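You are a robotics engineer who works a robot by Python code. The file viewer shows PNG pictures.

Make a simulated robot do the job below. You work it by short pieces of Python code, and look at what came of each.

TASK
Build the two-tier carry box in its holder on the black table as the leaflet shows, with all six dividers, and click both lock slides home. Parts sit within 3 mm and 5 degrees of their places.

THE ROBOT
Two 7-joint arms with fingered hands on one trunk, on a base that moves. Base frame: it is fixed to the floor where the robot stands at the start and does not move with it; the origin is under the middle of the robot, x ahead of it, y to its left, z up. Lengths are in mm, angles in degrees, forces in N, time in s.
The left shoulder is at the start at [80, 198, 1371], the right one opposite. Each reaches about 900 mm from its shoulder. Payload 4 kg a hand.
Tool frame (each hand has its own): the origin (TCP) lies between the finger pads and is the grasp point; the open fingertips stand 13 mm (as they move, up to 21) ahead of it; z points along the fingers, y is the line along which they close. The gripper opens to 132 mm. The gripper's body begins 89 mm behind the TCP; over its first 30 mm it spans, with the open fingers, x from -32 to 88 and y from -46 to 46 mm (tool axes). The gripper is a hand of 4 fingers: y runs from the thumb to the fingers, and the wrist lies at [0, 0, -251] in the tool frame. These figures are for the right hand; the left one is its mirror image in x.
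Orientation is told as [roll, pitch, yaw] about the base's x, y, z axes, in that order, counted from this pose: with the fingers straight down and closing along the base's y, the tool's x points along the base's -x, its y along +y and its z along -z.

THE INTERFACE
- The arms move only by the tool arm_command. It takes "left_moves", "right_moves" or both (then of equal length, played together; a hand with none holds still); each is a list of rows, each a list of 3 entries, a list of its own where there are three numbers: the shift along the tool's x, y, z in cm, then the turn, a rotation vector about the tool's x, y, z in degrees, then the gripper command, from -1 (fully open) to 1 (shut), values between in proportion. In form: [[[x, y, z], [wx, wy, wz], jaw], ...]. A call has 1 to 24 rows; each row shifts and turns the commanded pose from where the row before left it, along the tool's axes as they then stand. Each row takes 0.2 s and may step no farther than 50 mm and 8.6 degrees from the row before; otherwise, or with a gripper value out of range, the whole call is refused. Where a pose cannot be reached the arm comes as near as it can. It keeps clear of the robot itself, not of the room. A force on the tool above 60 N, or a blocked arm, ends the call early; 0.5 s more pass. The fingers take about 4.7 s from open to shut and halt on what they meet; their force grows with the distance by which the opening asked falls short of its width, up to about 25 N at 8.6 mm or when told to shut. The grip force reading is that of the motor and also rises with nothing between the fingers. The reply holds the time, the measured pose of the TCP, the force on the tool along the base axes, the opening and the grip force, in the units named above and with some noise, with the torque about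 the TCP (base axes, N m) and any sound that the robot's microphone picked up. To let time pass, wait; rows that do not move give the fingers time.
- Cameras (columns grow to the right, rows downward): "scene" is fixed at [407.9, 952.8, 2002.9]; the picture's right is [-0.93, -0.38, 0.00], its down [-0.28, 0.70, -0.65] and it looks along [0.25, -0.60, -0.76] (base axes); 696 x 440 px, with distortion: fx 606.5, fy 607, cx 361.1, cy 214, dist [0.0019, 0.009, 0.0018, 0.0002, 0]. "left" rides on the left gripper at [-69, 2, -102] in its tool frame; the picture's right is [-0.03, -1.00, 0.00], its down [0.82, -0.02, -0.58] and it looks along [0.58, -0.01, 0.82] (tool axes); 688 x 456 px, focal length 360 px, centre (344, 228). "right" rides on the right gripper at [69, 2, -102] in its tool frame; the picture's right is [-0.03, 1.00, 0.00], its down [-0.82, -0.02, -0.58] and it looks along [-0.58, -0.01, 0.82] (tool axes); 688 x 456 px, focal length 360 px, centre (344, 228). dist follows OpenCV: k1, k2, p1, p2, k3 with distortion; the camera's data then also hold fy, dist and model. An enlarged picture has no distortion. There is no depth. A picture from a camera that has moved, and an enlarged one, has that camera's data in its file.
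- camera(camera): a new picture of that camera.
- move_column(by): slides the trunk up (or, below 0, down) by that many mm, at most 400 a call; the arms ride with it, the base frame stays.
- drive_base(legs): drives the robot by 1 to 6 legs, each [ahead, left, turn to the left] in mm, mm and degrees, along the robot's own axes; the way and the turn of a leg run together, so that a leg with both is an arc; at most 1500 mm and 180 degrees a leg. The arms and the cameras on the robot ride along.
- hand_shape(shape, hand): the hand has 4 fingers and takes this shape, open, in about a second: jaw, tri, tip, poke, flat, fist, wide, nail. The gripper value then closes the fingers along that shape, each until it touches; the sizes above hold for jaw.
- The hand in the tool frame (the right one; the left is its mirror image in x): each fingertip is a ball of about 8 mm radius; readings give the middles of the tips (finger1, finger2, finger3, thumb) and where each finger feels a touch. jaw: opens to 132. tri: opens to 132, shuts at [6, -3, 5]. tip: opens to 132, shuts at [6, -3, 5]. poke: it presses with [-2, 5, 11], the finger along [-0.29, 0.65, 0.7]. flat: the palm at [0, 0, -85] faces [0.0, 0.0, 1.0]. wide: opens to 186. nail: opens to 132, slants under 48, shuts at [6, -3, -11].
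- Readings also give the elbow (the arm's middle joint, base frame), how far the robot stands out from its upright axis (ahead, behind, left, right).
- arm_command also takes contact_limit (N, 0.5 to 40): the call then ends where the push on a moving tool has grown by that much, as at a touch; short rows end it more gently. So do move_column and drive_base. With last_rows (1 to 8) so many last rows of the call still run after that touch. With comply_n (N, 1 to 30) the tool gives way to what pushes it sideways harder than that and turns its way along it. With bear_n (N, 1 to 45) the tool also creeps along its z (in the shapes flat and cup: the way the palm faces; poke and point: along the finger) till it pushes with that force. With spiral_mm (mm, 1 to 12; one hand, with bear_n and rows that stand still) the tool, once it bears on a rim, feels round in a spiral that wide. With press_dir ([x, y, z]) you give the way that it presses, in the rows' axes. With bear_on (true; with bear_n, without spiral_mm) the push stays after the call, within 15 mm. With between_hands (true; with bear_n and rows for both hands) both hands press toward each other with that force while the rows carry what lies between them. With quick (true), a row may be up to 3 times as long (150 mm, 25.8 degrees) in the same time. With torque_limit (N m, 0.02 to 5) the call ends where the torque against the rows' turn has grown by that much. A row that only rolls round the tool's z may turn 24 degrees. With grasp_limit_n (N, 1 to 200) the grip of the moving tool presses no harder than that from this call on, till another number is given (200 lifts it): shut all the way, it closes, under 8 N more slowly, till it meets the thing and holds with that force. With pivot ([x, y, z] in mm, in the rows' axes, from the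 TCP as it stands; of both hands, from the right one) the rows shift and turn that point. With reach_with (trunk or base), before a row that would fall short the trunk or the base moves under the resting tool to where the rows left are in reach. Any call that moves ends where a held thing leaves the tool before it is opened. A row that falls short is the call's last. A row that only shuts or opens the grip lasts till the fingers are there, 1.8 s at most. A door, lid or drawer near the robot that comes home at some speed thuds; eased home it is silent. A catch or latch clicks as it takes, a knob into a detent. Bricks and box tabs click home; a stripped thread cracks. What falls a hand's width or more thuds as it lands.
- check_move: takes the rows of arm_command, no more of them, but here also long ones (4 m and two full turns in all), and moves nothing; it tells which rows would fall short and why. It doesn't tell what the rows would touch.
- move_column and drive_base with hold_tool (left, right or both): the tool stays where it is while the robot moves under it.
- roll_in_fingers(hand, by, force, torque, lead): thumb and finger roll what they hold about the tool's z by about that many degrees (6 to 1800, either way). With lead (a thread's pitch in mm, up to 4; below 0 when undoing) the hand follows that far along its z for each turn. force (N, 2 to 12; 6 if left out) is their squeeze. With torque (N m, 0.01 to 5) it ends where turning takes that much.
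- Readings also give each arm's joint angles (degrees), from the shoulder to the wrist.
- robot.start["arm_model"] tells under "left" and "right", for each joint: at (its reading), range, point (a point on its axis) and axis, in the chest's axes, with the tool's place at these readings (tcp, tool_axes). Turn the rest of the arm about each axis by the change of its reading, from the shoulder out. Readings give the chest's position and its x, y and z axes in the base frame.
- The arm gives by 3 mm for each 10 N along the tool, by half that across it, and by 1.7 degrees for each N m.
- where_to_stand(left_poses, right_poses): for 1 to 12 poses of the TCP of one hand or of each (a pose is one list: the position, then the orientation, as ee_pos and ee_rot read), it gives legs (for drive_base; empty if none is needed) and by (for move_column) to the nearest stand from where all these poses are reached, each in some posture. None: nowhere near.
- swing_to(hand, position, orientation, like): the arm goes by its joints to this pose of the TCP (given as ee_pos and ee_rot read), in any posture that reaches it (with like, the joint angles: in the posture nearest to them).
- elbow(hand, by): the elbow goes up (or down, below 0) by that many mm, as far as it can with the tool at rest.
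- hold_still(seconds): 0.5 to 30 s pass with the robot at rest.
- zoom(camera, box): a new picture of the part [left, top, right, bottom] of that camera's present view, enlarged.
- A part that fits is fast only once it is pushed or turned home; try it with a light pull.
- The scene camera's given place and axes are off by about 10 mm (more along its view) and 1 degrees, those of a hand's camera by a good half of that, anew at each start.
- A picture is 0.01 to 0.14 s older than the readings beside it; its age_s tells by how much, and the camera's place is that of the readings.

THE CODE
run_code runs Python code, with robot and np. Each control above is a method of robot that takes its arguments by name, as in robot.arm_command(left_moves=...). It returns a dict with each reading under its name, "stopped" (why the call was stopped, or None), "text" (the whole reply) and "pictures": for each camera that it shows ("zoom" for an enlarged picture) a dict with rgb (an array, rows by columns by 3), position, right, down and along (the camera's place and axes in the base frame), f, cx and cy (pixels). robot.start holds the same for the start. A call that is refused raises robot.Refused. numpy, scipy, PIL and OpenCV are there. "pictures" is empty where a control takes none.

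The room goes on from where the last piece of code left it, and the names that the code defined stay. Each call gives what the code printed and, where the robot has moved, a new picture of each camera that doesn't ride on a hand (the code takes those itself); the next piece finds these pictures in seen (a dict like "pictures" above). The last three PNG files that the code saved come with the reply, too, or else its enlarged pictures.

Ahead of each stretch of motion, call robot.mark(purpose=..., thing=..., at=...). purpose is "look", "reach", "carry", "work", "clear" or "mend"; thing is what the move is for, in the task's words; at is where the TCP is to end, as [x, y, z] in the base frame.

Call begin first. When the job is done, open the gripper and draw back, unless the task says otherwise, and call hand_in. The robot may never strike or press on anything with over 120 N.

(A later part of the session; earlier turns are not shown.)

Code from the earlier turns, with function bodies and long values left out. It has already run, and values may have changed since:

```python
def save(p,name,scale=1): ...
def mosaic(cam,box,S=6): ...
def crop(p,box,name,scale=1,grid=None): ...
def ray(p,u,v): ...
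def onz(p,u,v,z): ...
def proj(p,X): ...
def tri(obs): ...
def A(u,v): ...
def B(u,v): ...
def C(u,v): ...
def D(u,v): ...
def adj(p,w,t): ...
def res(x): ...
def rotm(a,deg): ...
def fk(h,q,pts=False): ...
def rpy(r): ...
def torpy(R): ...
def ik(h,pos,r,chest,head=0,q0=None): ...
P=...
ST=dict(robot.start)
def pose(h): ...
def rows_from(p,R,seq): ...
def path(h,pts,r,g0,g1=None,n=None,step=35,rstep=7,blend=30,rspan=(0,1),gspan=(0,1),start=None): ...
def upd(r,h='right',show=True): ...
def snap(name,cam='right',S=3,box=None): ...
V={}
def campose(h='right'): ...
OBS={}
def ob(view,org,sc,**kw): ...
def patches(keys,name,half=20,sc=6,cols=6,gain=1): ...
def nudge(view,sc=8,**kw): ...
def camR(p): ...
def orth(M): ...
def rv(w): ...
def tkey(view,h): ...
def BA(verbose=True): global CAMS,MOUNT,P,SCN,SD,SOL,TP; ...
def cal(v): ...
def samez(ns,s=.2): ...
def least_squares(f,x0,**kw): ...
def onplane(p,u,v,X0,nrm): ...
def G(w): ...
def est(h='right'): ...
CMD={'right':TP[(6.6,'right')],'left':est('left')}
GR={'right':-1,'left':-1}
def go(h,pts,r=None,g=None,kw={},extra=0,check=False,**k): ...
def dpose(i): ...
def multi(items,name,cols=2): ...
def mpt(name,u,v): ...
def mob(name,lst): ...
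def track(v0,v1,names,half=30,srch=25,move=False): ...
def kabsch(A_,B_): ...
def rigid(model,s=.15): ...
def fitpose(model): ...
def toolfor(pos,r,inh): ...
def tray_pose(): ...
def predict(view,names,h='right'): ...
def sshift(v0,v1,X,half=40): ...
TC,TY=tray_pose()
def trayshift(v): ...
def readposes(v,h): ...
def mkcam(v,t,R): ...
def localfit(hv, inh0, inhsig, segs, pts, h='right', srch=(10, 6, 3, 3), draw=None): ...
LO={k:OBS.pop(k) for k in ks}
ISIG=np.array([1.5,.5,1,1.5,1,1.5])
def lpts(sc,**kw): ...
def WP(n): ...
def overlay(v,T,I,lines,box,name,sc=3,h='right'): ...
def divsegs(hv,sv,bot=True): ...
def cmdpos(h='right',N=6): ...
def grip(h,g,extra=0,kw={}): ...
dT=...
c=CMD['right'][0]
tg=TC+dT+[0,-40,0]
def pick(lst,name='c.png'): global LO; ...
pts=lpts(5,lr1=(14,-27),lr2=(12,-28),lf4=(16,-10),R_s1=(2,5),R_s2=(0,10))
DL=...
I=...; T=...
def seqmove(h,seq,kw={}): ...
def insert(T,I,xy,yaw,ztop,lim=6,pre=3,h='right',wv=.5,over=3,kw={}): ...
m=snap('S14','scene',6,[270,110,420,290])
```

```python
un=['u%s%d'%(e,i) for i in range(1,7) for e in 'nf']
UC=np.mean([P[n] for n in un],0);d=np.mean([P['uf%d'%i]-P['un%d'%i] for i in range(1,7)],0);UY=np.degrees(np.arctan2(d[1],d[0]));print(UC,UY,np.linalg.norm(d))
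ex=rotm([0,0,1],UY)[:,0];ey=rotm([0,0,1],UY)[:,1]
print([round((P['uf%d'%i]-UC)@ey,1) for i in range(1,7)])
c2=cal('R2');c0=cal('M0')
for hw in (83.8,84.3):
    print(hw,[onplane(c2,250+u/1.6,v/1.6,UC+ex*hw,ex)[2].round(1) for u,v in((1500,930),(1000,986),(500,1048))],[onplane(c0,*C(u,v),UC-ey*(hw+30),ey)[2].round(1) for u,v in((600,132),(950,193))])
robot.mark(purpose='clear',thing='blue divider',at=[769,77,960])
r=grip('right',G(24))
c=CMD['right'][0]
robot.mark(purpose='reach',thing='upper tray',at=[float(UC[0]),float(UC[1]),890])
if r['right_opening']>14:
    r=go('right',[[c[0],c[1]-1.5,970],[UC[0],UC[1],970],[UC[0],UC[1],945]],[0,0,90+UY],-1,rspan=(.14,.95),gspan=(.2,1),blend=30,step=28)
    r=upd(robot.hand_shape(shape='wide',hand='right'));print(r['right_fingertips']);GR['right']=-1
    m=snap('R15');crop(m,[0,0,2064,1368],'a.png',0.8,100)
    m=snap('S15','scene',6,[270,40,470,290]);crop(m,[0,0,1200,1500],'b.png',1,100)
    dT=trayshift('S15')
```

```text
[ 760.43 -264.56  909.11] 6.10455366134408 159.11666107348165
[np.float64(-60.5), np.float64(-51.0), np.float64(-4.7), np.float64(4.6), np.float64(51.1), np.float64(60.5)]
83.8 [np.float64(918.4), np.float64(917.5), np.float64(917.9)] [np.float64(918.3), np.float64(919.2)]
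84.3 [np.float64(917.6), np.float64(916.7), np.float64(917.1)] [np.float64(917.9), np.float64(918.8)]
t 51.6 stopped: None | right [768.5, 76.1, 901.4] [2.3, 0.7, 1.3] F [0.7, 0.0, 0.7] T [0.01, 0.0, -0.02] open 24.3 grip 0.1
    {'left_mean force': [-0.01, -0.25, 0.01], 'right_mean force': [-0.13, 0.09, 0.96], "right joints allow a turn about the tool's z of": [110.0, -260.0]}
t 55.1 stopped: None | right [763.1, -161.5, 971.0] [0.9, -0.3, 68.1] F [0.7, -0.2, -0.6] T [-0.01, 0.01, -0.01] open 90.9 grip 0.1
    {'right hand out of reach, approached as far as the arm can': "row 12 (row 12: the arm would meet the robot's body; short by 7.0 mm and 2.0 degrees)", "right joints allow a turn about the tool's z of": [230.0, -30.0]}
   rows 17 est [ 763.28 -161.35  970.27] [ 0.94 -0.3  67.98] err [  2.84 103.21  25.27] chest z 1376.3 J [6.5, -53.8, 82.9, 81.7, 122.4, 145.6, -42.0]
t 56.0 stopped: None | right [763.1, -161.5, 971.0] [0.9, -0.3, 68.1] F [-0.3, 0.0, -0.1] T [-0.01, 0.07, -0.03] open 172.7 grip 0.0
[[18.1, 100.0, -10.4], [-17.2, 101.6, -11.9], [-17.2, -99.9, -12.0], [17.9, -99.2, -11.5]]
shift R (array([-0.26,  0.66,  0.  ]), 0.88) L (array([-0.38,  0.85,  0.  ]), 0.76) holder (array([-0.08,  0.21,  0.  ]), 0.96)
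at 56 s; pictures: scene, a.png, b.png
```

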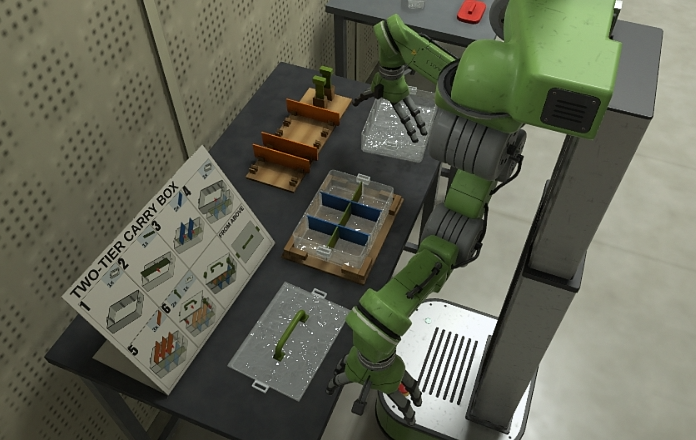

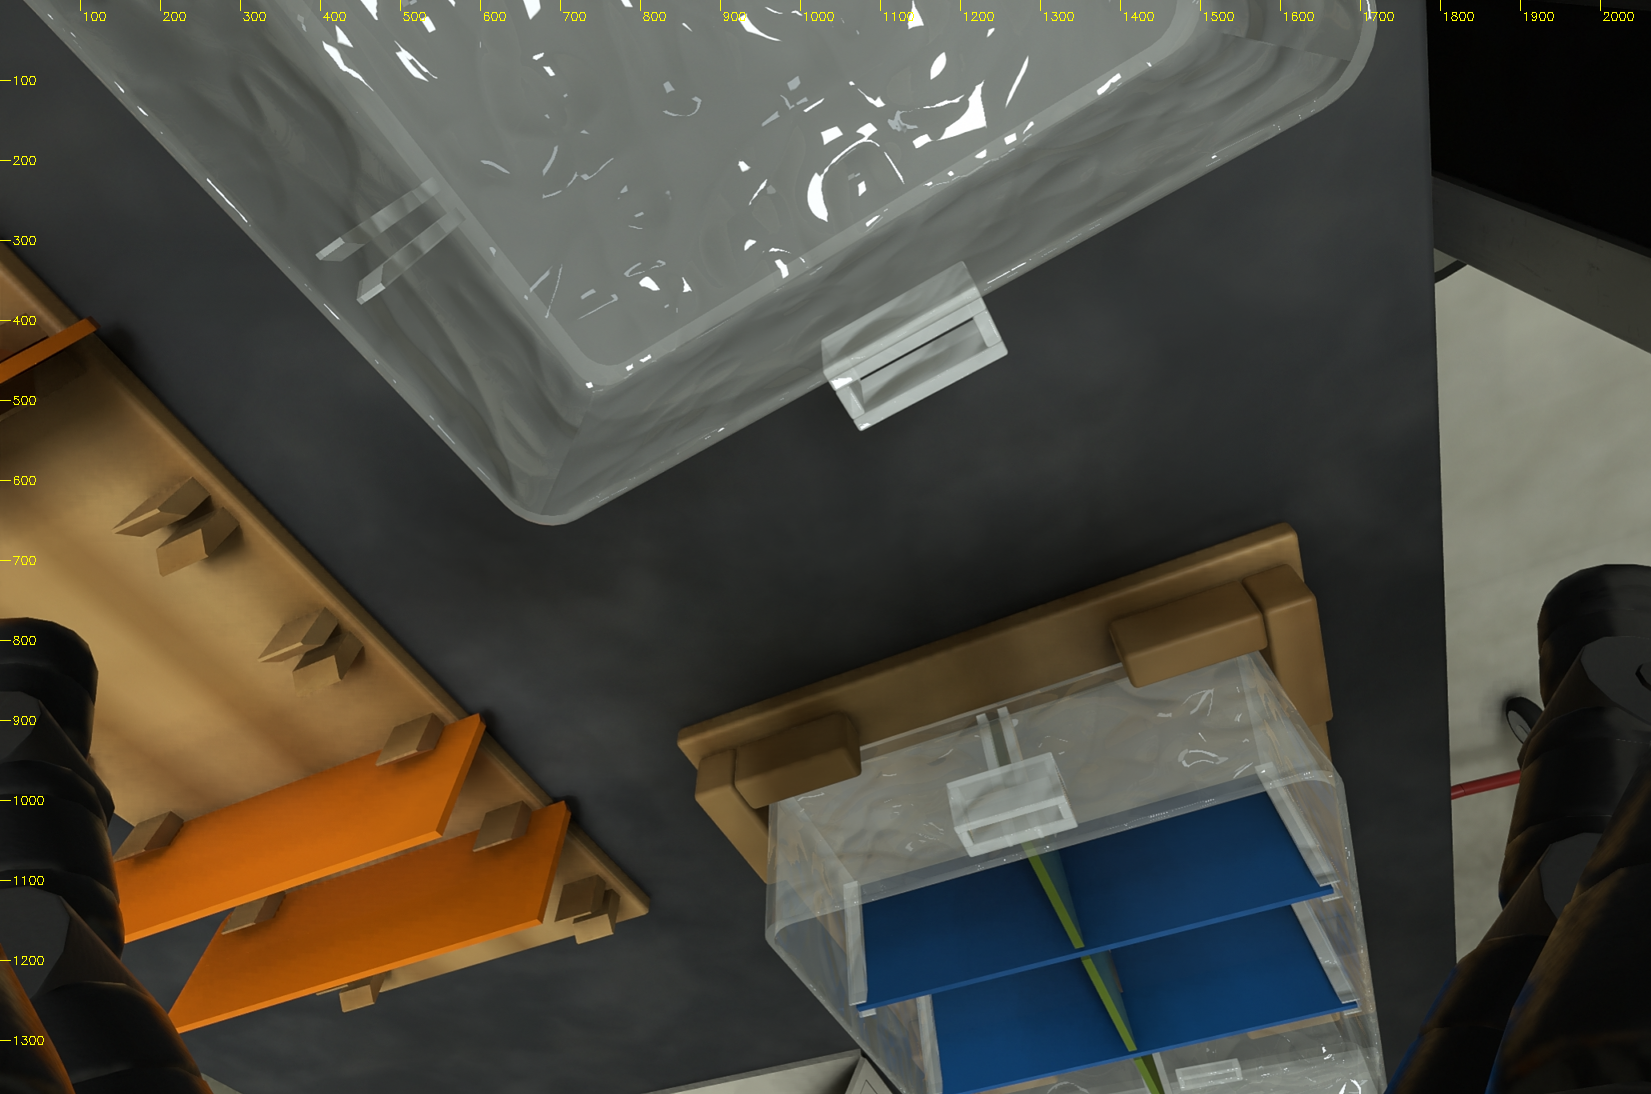

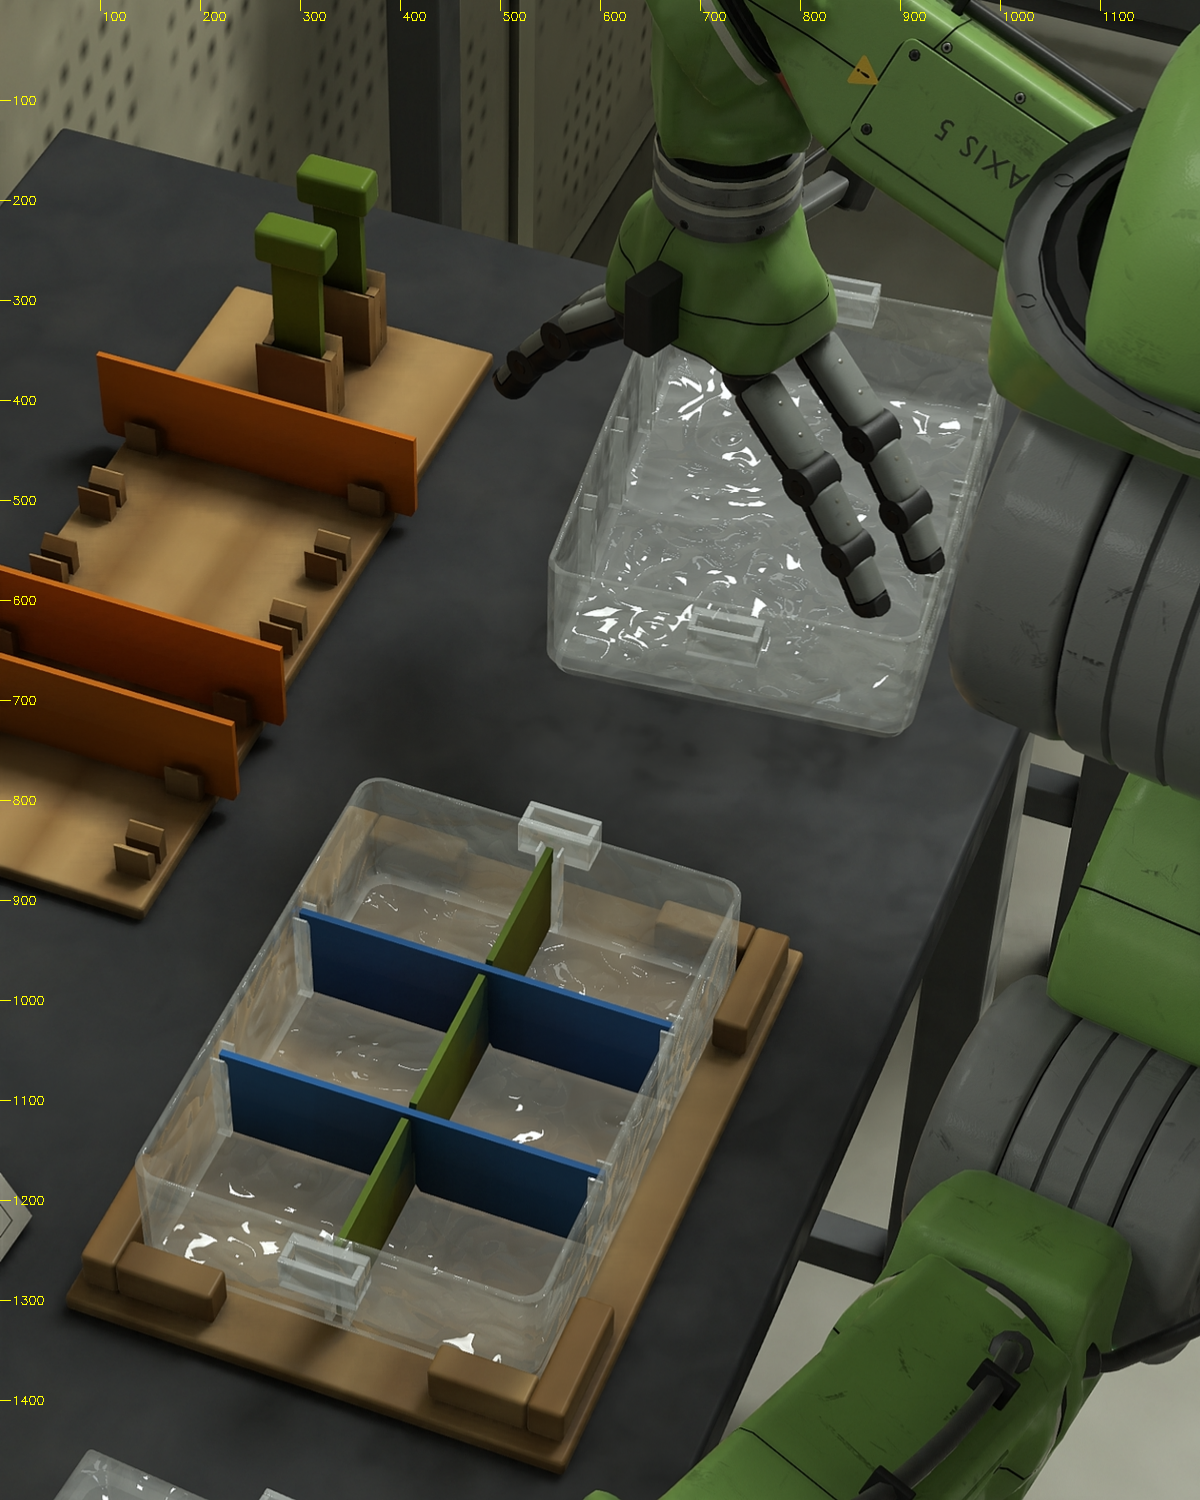

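```python
e=est();print(e[0],torpy(e[1]))
CMD['right']=e;CMD['right']=(cmdpos(),e[1]);print(CMD['right'][0])
cs=cal('S15')
for uv,xx in (((517,361),-27),((553,338),-27),((507,385),-18),((799,489),-27),((833,560),-27),((870,598),-18)):
    print(e[1].T@(onplane(cs,*uv,e[0]+e[1][:,0]*xx,e[1][:,0])-e[0]))
go('right',[[UC[0]+8,UC[1],965],[UC[0],UC[1],890]],[0,0,90+UY],-1,rspan=(0,.6),check=True)
go('right',[[UC[0]+30,-200,960],[UC[0],UC[1],950],[UC[0],UC[1],890]],[0,0,90+UY],-1,rspan=(0,.6),check=True)
crop(V['S15'],[450,200,1000,680],'a.png',3,50)
print(r['text'])
```

```text
[ 763.3  -161.3   970.33] [ 0.93 -0.3  67.97]
[ 762.5  -164.07  970.13]
[-27.   -89.31 -37.22]
[-27.  -68.2 -61.1]
[ -18.   -104.11  -10.65]
[-27.    69.12 -59.84]
[-27.    89.39 -34.23]
[-18.   103.18 -16.26]
7 right hand would fall short: row 1, 2, 3, 4 (row 1: the arm would meet the robot's body; short by 20.0 mm and 5.0 degrees; another posture of the arm reaches the last pose; with reach_with the robot looks for a place from which the rows are in reach)
right fingertips at the last pose, as now bent (base frame): [[663.0, -294.0, 900.0], [657.0, -258.0, 901.0], [859.0, -236.0, 902.0], [862.0, -272.0, 903.0]]
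7 right hand would fall short: row 1, 2, 3, 4, 5 (row 1: the arm would meet the robot's body; short by 18.0 mm and 5.0 degrees; another posture of the arm reaches the last pose; with reach_with the robot looks for a place from which the rows are in reach)
right fingertips at the last pose, as now bent (base frame): [[663.0, -293.0, 900.0], [657.0, -258.0, 901.0], [859.0, -236.0, 902.0], [862.0, -272.0, 903.0]]
time: 56.0
left_ee_pos: [531.9, 551.5, 1000.2]
left_ee_rot: [0.1, -0.3, 90.4]
left_force: [0.2, 1.2, 0.5]
left_wrist_torque: [0.02, -0.02, -0.02]
left_opening: 131.7
left_finger_force: 0.1
left_shape: jaw
left_fingertips: [[-16.4, 74.1, 5.1], [18.0, 74.3, 5.2], [18.0, -73.9, 4.6], [-18.5, -73.0, 5.0]]
left_joint angles: [80.8, -44.0, 79.0, 83.5, 105.0, 164.6, -155.7]
left_elbow: [489.0, 268.1, 1135.9]
right_ee_pos: [763.1, -161.5, 971.0]
right_ee_rot: [0.9, -0.3, 68.1]
right_force: [-0.3, 0.0, -0.1]
right_wrist_torque: [-0.01, 0.07, -0.03]
right_opening: 172.7
right_finger_force: 0.0
right_shape: wide
right_fingertips: [[18.1, 100.0, -10.4], [-17.2, 101.6, -11.9], [-17.2, -99.9, -12.0], [17.9, -99.2, -11.5]]
right_joint angles: [6.5, -53.8, 82.9, 81.7, 122.4, 145.6, -42.0]
right_elbow: [470.9, -134.7, 1148.4]
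trunk travel left (down, up): [-782.0, 58.0]
robot x, y, heading: [409.3, 57.1, 0.3]
stands out: [465.0, 275.0, 584.0, 318.0]
chest position: [410.7, 62.7, 1376.3]
chest axes: [[1.0, 0.0081, -0.0005], [-0.0081, 1.0, -0.0004], [0.0005, 0.0004, 1.0]]
at 56 s; pictures: scene, a.png
```

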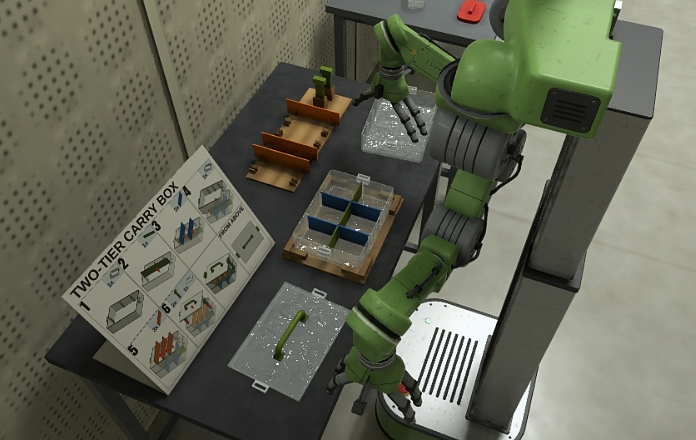

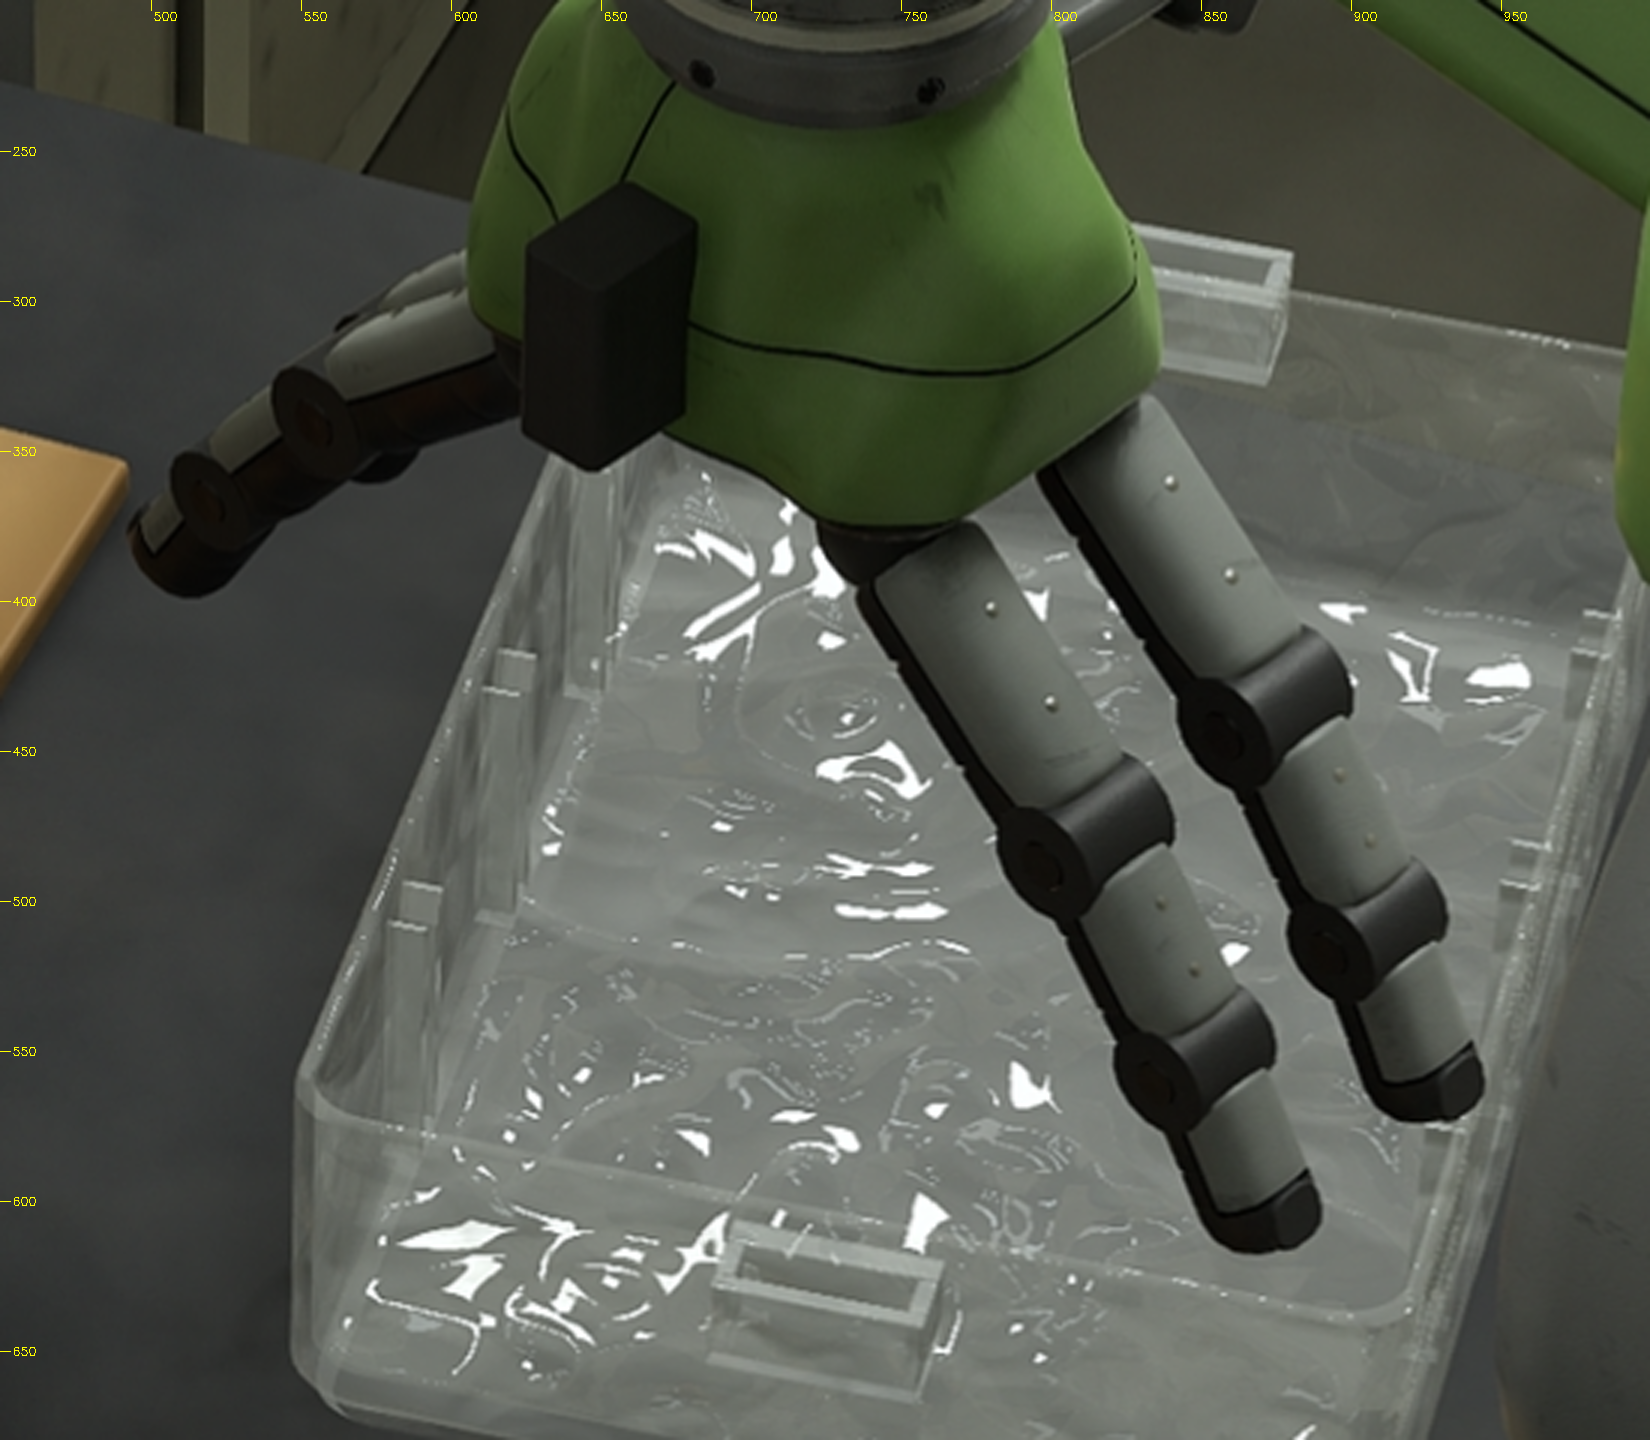

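```python
for dx,dy in((0,0),(20,0),(40,0),(60,0),(80,0),(30,40)):
    print(dx,dy,end=' ')
    rows=path('right',[[850,-150,970],[850,UC[1]+dy,970],[UC[0]+dx,UC[1]+dy,960],[UC[0]+dx,UC[1]+dy,900],[UC[0]+dx,UC[1]+dy,990],[UC[0]+dx+20,-137+dy,990]],[0,0,96],-1,start=CMD['right'],rspan=(.15,.35),n=24,blend=5)
    print(robot.check_move(right_moves=rows)['text'].split('\n')[0][:200])
for dx in (40,60,80):
    rows=path('right',[[1005+dx,-13,970],[1005+dx,-13,898]],[0,0,0],-1,start=CMD['right'],n=20,blend=5)
    print(dx,robot.check_move(right_moves=rows)['text'].split('\n')[0][:200])
    rows=path('right',[[1005+dx,-160,970],[1005+dx,-313,970],[1005+dx,-313,950],[1005+dx,-313,1030]],[0,0,0],-1,start=CMD['right'],n=22,blend=5)
    print(dx,robot.check_move(right_moves=rows)['text'].split('\n')[0][:200])
```

```text
0 0 right hand would fall short: row 12, 20, 21, 22, 23, 24 (row 12: the arm would meet the robot's body; short by 9.0 mm and 0.0 degrees; another posture of the arm reaches the last pose; with reach_with
20 0 right hand would fall short: row 21, 22, 23, 24 (row 21: the arm would meet the robot's body; short by 9.0 mm and 0.0 degrees; another posture of the arm reaches the last pose; with reach_with the rob
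40 0 every row is in reach
60 0 every row is in reach
80 0 every row is in reach
30 40 right hand would fall short: row 17 (row 17: the arm would meet the robot's body; short by 8.0 mm and 0.0 degrees; another posture of the arm reaches the last pose; with reach_with the robot looks for
40 every row is in reach
40 every row is in reach
60 every row is in reach
60 every row is in reach
80 every row is in reach
80 every row is in reach
at 56 s; pictures: scene
```

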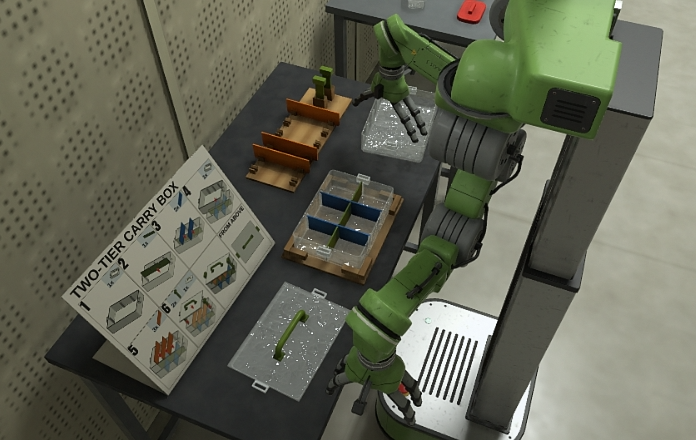

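```python
robot.mark(purpose='reach',thing='upper tray',at=[float(UC[0]),float(UC[1]),901])
r=upd(robot.drive_base(legs=[[-55,0,0]],hold_tool='right'));print(r['robot x, y, heading'],r['chest position'])
def sync(h):
    e=est(h);CMD[h]=e;CMD[h]=(cmdpos(h),e[1]);print('sync',h,e[0],torpy(e[1]),'cmd',CMD[h][0])
sync('right')
def go(h,pts,r=None,g=None,kw={},extra=0,check=False,**k):
    rows=path(h,pts,r,GR[h],g,start=CMD[h],**k)
    rows+=[[[0,0,0],[0,0,0],rows[-1][2]]]*extra
    t=robot.check_move(**{h+'_moves':rows})['text']
    if check: print(len(rows),t);return
    assert t.startswith('every row'),t
    res=upd(robot.arm_command(**{h+'_moves':rows},**kw),h)
    e=est(h);GR[h]=rows[-1][2]
    CMD[h]=(np.array(pts[-1],float),CMD[h][1] if r is None else (rpy(r) if np.ndim(r)==1 else r))
    print('   rows',len(rows),'est',e[0],torpy(e[1]),'err',e[0]-CMD[h][0],'chest z',ST['chest position'][2],'J',ST[h+'_joint angles'])
    if res['stopped'] is not None or np.linalg.norm(e[0]-CMD[h][0])>6: sync(h)
    return res
r=go('right',[[UC[0],UC[1],950],[UC[0],UC[1],918]],[0,0,90+UY],-1,rspan=(0,.7),step=20,blend=25)
m=snap('R16');crop(m,[0,0,2064,1368],'a.png',0.8,100)
m=snap('S16','scene',6,[330,20,470,180]);crop(m,[0,0,840,960],'b.png',1.3,100)
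pick([('R16',['uf3','uf4','un3','un4','uf5','uf6','un5','un6'])]);print(cmdpos())
```

```text
t 58.0 stopped: None | right [764.2, -161.6, 970.4] [1.0, -0.3, 68.1] F [-0.5, 1.1, -0.5] T [-0.03, 0.0, 0.0] open 184.2 grip 0.0
[355.4, 64.6, 0.4] [356.4, 60.7, 1374.9]
sync right [ 764.15 -161.3   969.72] [ 1.01 -0.34 68.03] cmd [ 763.57 -161.82  970.9 ]
t 59.7 stopped: None | right [759.0, -265.7, 917.0] [-0.1, 0.0, 96.1] F [0.0, -0.2, 0.0] T [-0.02, 0.0, 0.02] open 184.2 grip 0.0
    {"right joints allow a turn about the tool's z of": [270.0, -100.0]}
   rows 7 est [ 758.95 -264.41  916.64] [-0.14  0.05 96.1 ] err [-1.49  0.15 -1.36] chest z 1375.6 J [22.2, -35.5, 76.4, 62.0, 133.6, 129.0, -74.3]
[ 759.89 -264.53  918.09]
at 60 s; pictures: scene, a.png, b.png, c.png
```

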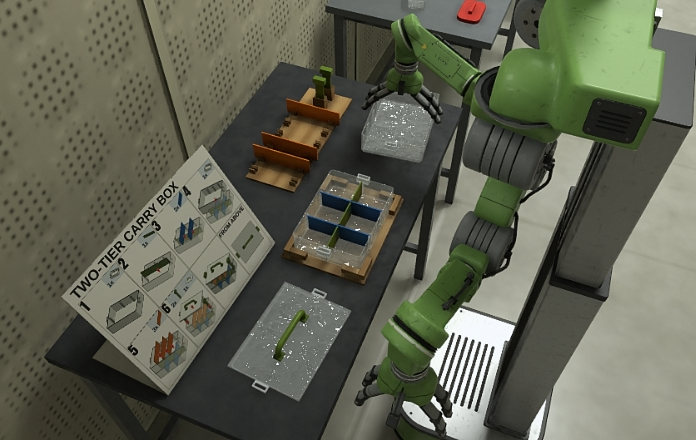

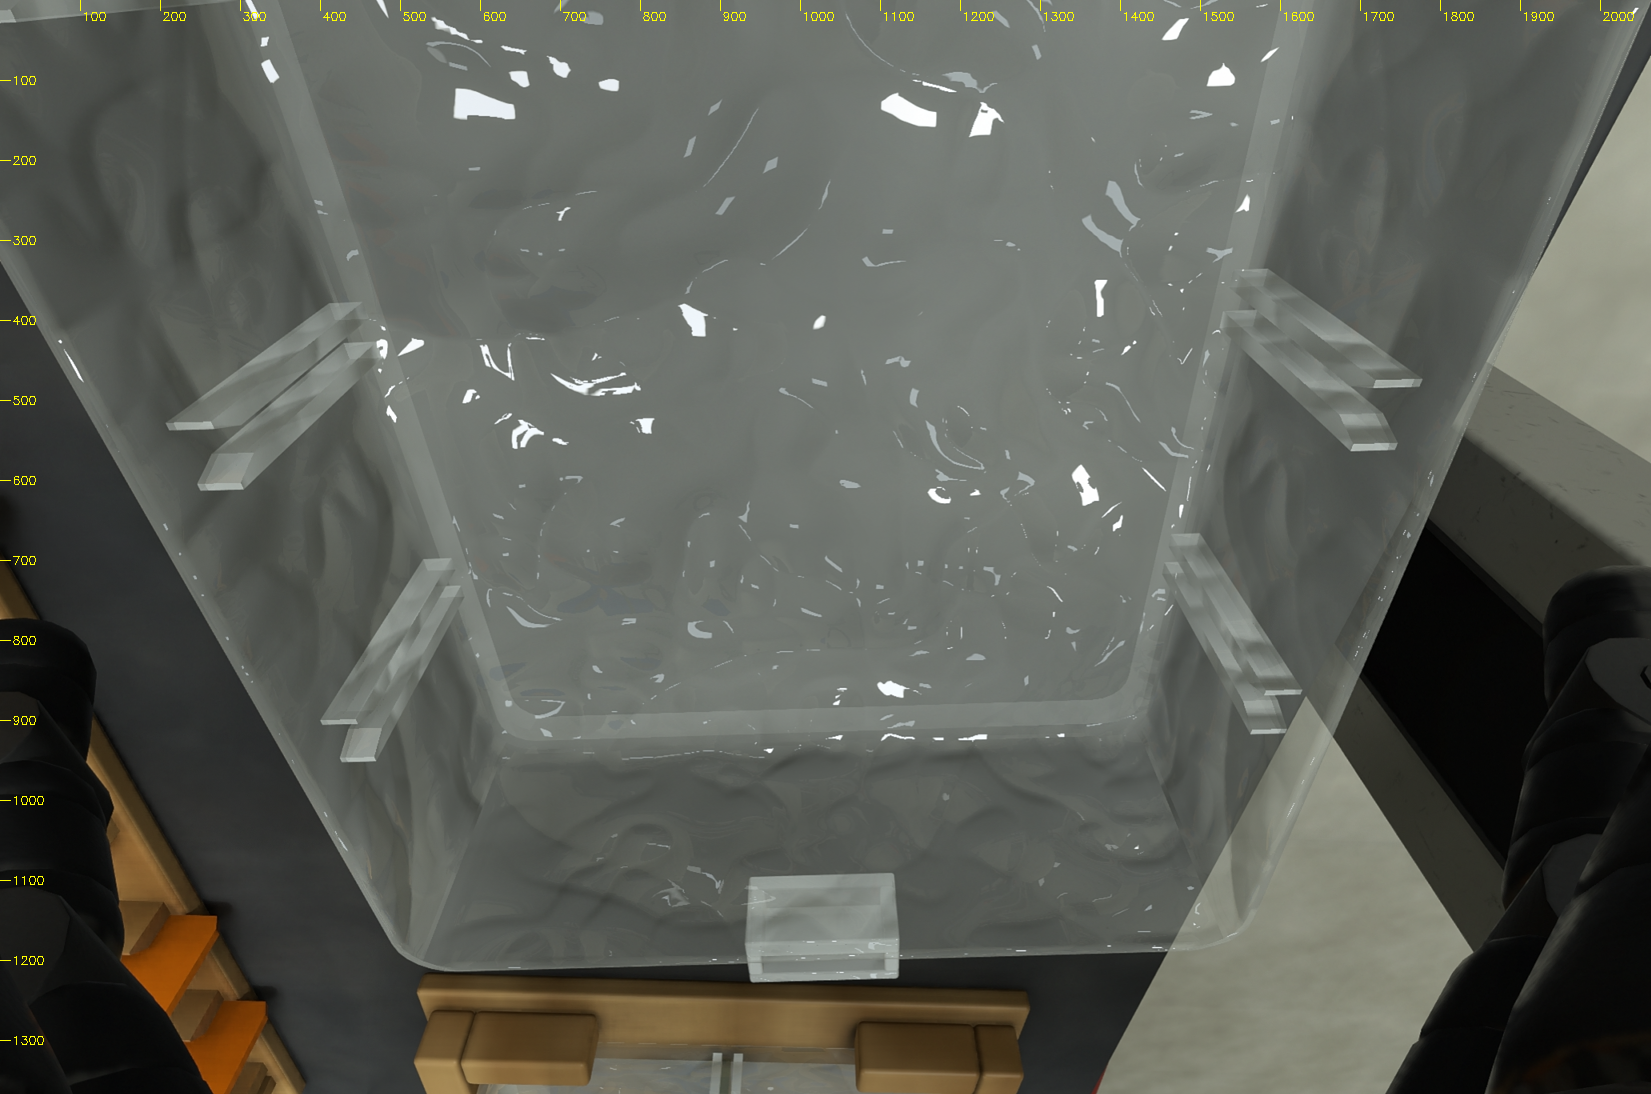

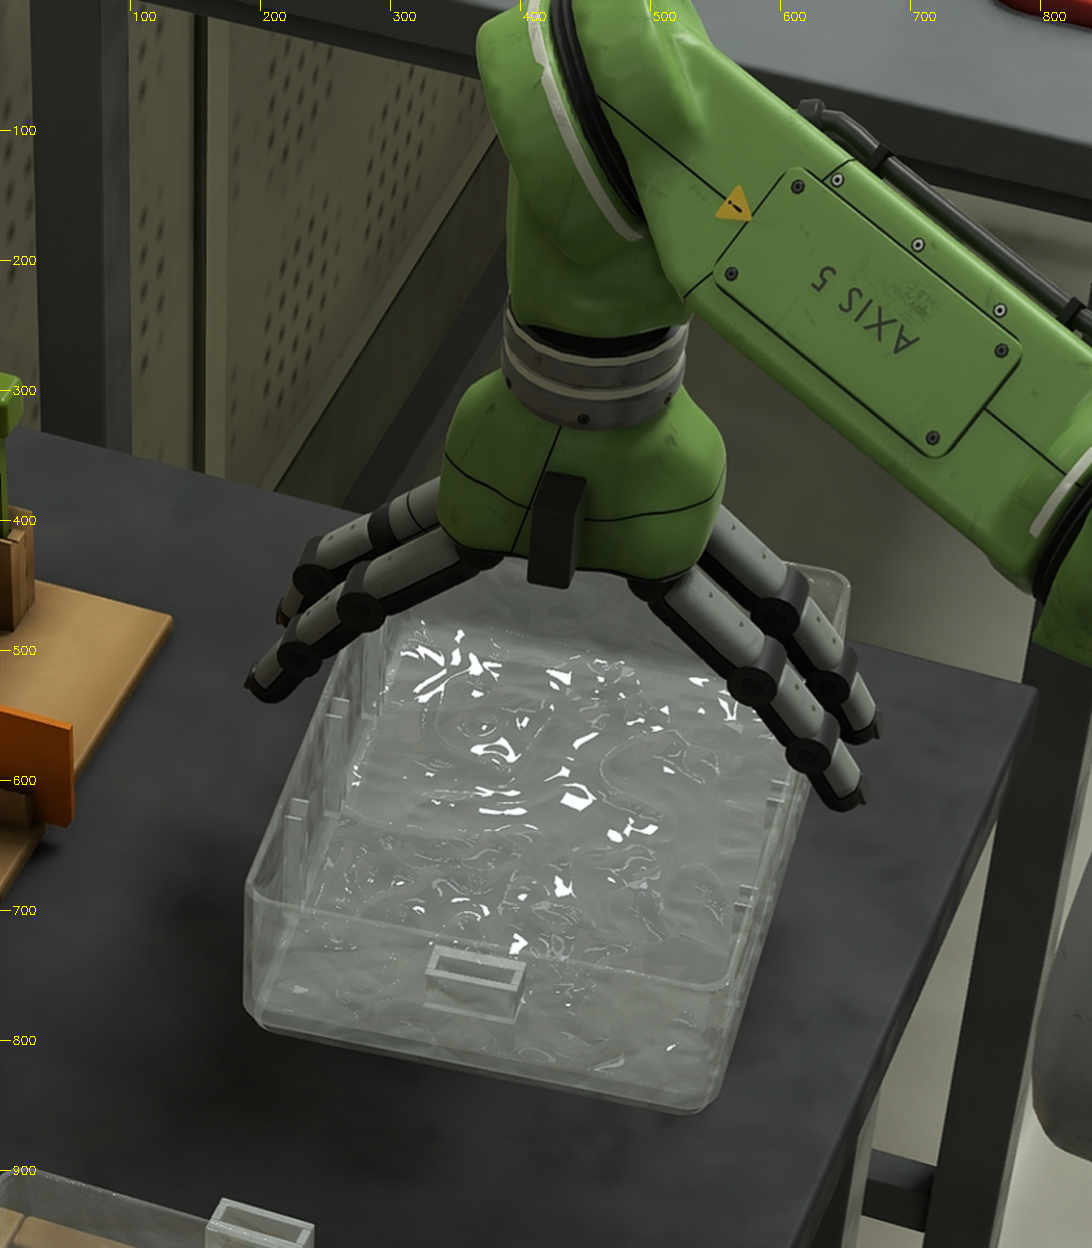

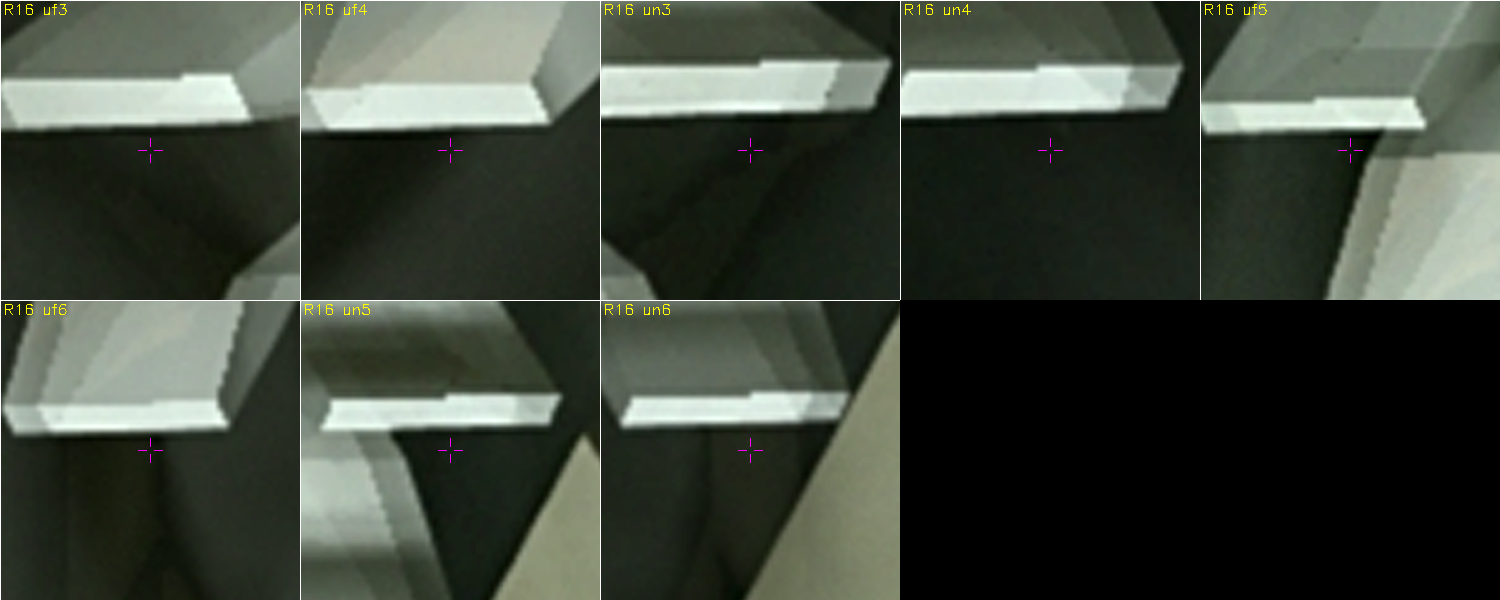

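```python
for k,d in dict(uf3=(-52,-48),uf4=(-45,-43),un3=(-15,-61),un4=(-12,-59),uf5=(-40,-35),uf6=(-35,-35),un5=(-9,-38),un6=(-14,-41)).items(): OBS[('R16',k)]=LO[('R16',k)]+np.array(d)/5
BA(False);UC=np.mean([P[n] for n in un],0);d=np.mean([P['uf%d'%i]-P['un%d'%i] for i in range(1,7)],0);UY=np.degrees(np.arctan2(d[1],d[0]));print(UC,UY,np.linalg.norm(d),TP[(ST['time'],'right')][0])
CMD['right']=((cmdpos()+TP[(ST['time'],'right')][0])/2,CMD['right'][1])
r=go('right',[[UC[0],UC[1],901]],[0,0,90+UY],-1,n=3)
r=grip('right',1,kw=dict(grasp_limit_n=15));print(r['right_fingertips'])
m=snap('R17');crop(m,[0,0,2064,1368],'a.png',0.8,100)
m=snap('S17','scene',6,[330,20,470,180]);crop(m,[0,0,840,960],'b.png',1.3,100)
```

```text
cost 38.5 rms 0.26 bad []
[ 760.81 -264.74  908.92] 6.169169647015328 159.2377125691352 [ 758.55 -263.74  916.73]
t 60.6 stopped: None | right [761.2, -266.3, 900.0] [-0.1, 0.0, 96.1] F [0.3, 0.4, 0.2] T [0.02, -0.02, 0.03] open 184.2 grip 0.0
    {"right joints allow a turn about the tool's z of": [260.0, -100.0]}
   rows 3 est [ 761.43 -266.21  900.7 ] [-0.06  0.04 96.12] err [ 0.62 -1.47 -0.3 ] chest z 1375.6 J [22.1, -33.6, 73.1, 61.5, 135.6, 125.8, -72.2]
t 62.1 stopped: None | right [761.2, -265.5, 903.1] [-0.1, 0.1, 96.1] F [-0.2, 0.2, 3.2] T [0.06, 0.06, 0.02] open 171.2 grip 15.3
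    {'left_mean force': [-0.02, 0.01, -0.24], 'right_mean force': [-0.12, -0.28, 1.21], 'right_touch': [[17.6, 85.0, -13.0], [-18.3, 84.7, -14.3], [-18.6, -85.3, -13.7], [18.0, -85.0, -13.1]], "right joints allow a turn about the tool's z of": [260.0, -100.0]}
[[17.6, 93.0, -7.2], [-18.2, 93.1, -6.6], [-17.5, -92.2, -7.2], [18.6, -91.3, -6.8]]
at 62 s; pictures: scene, a.png, b.png
```

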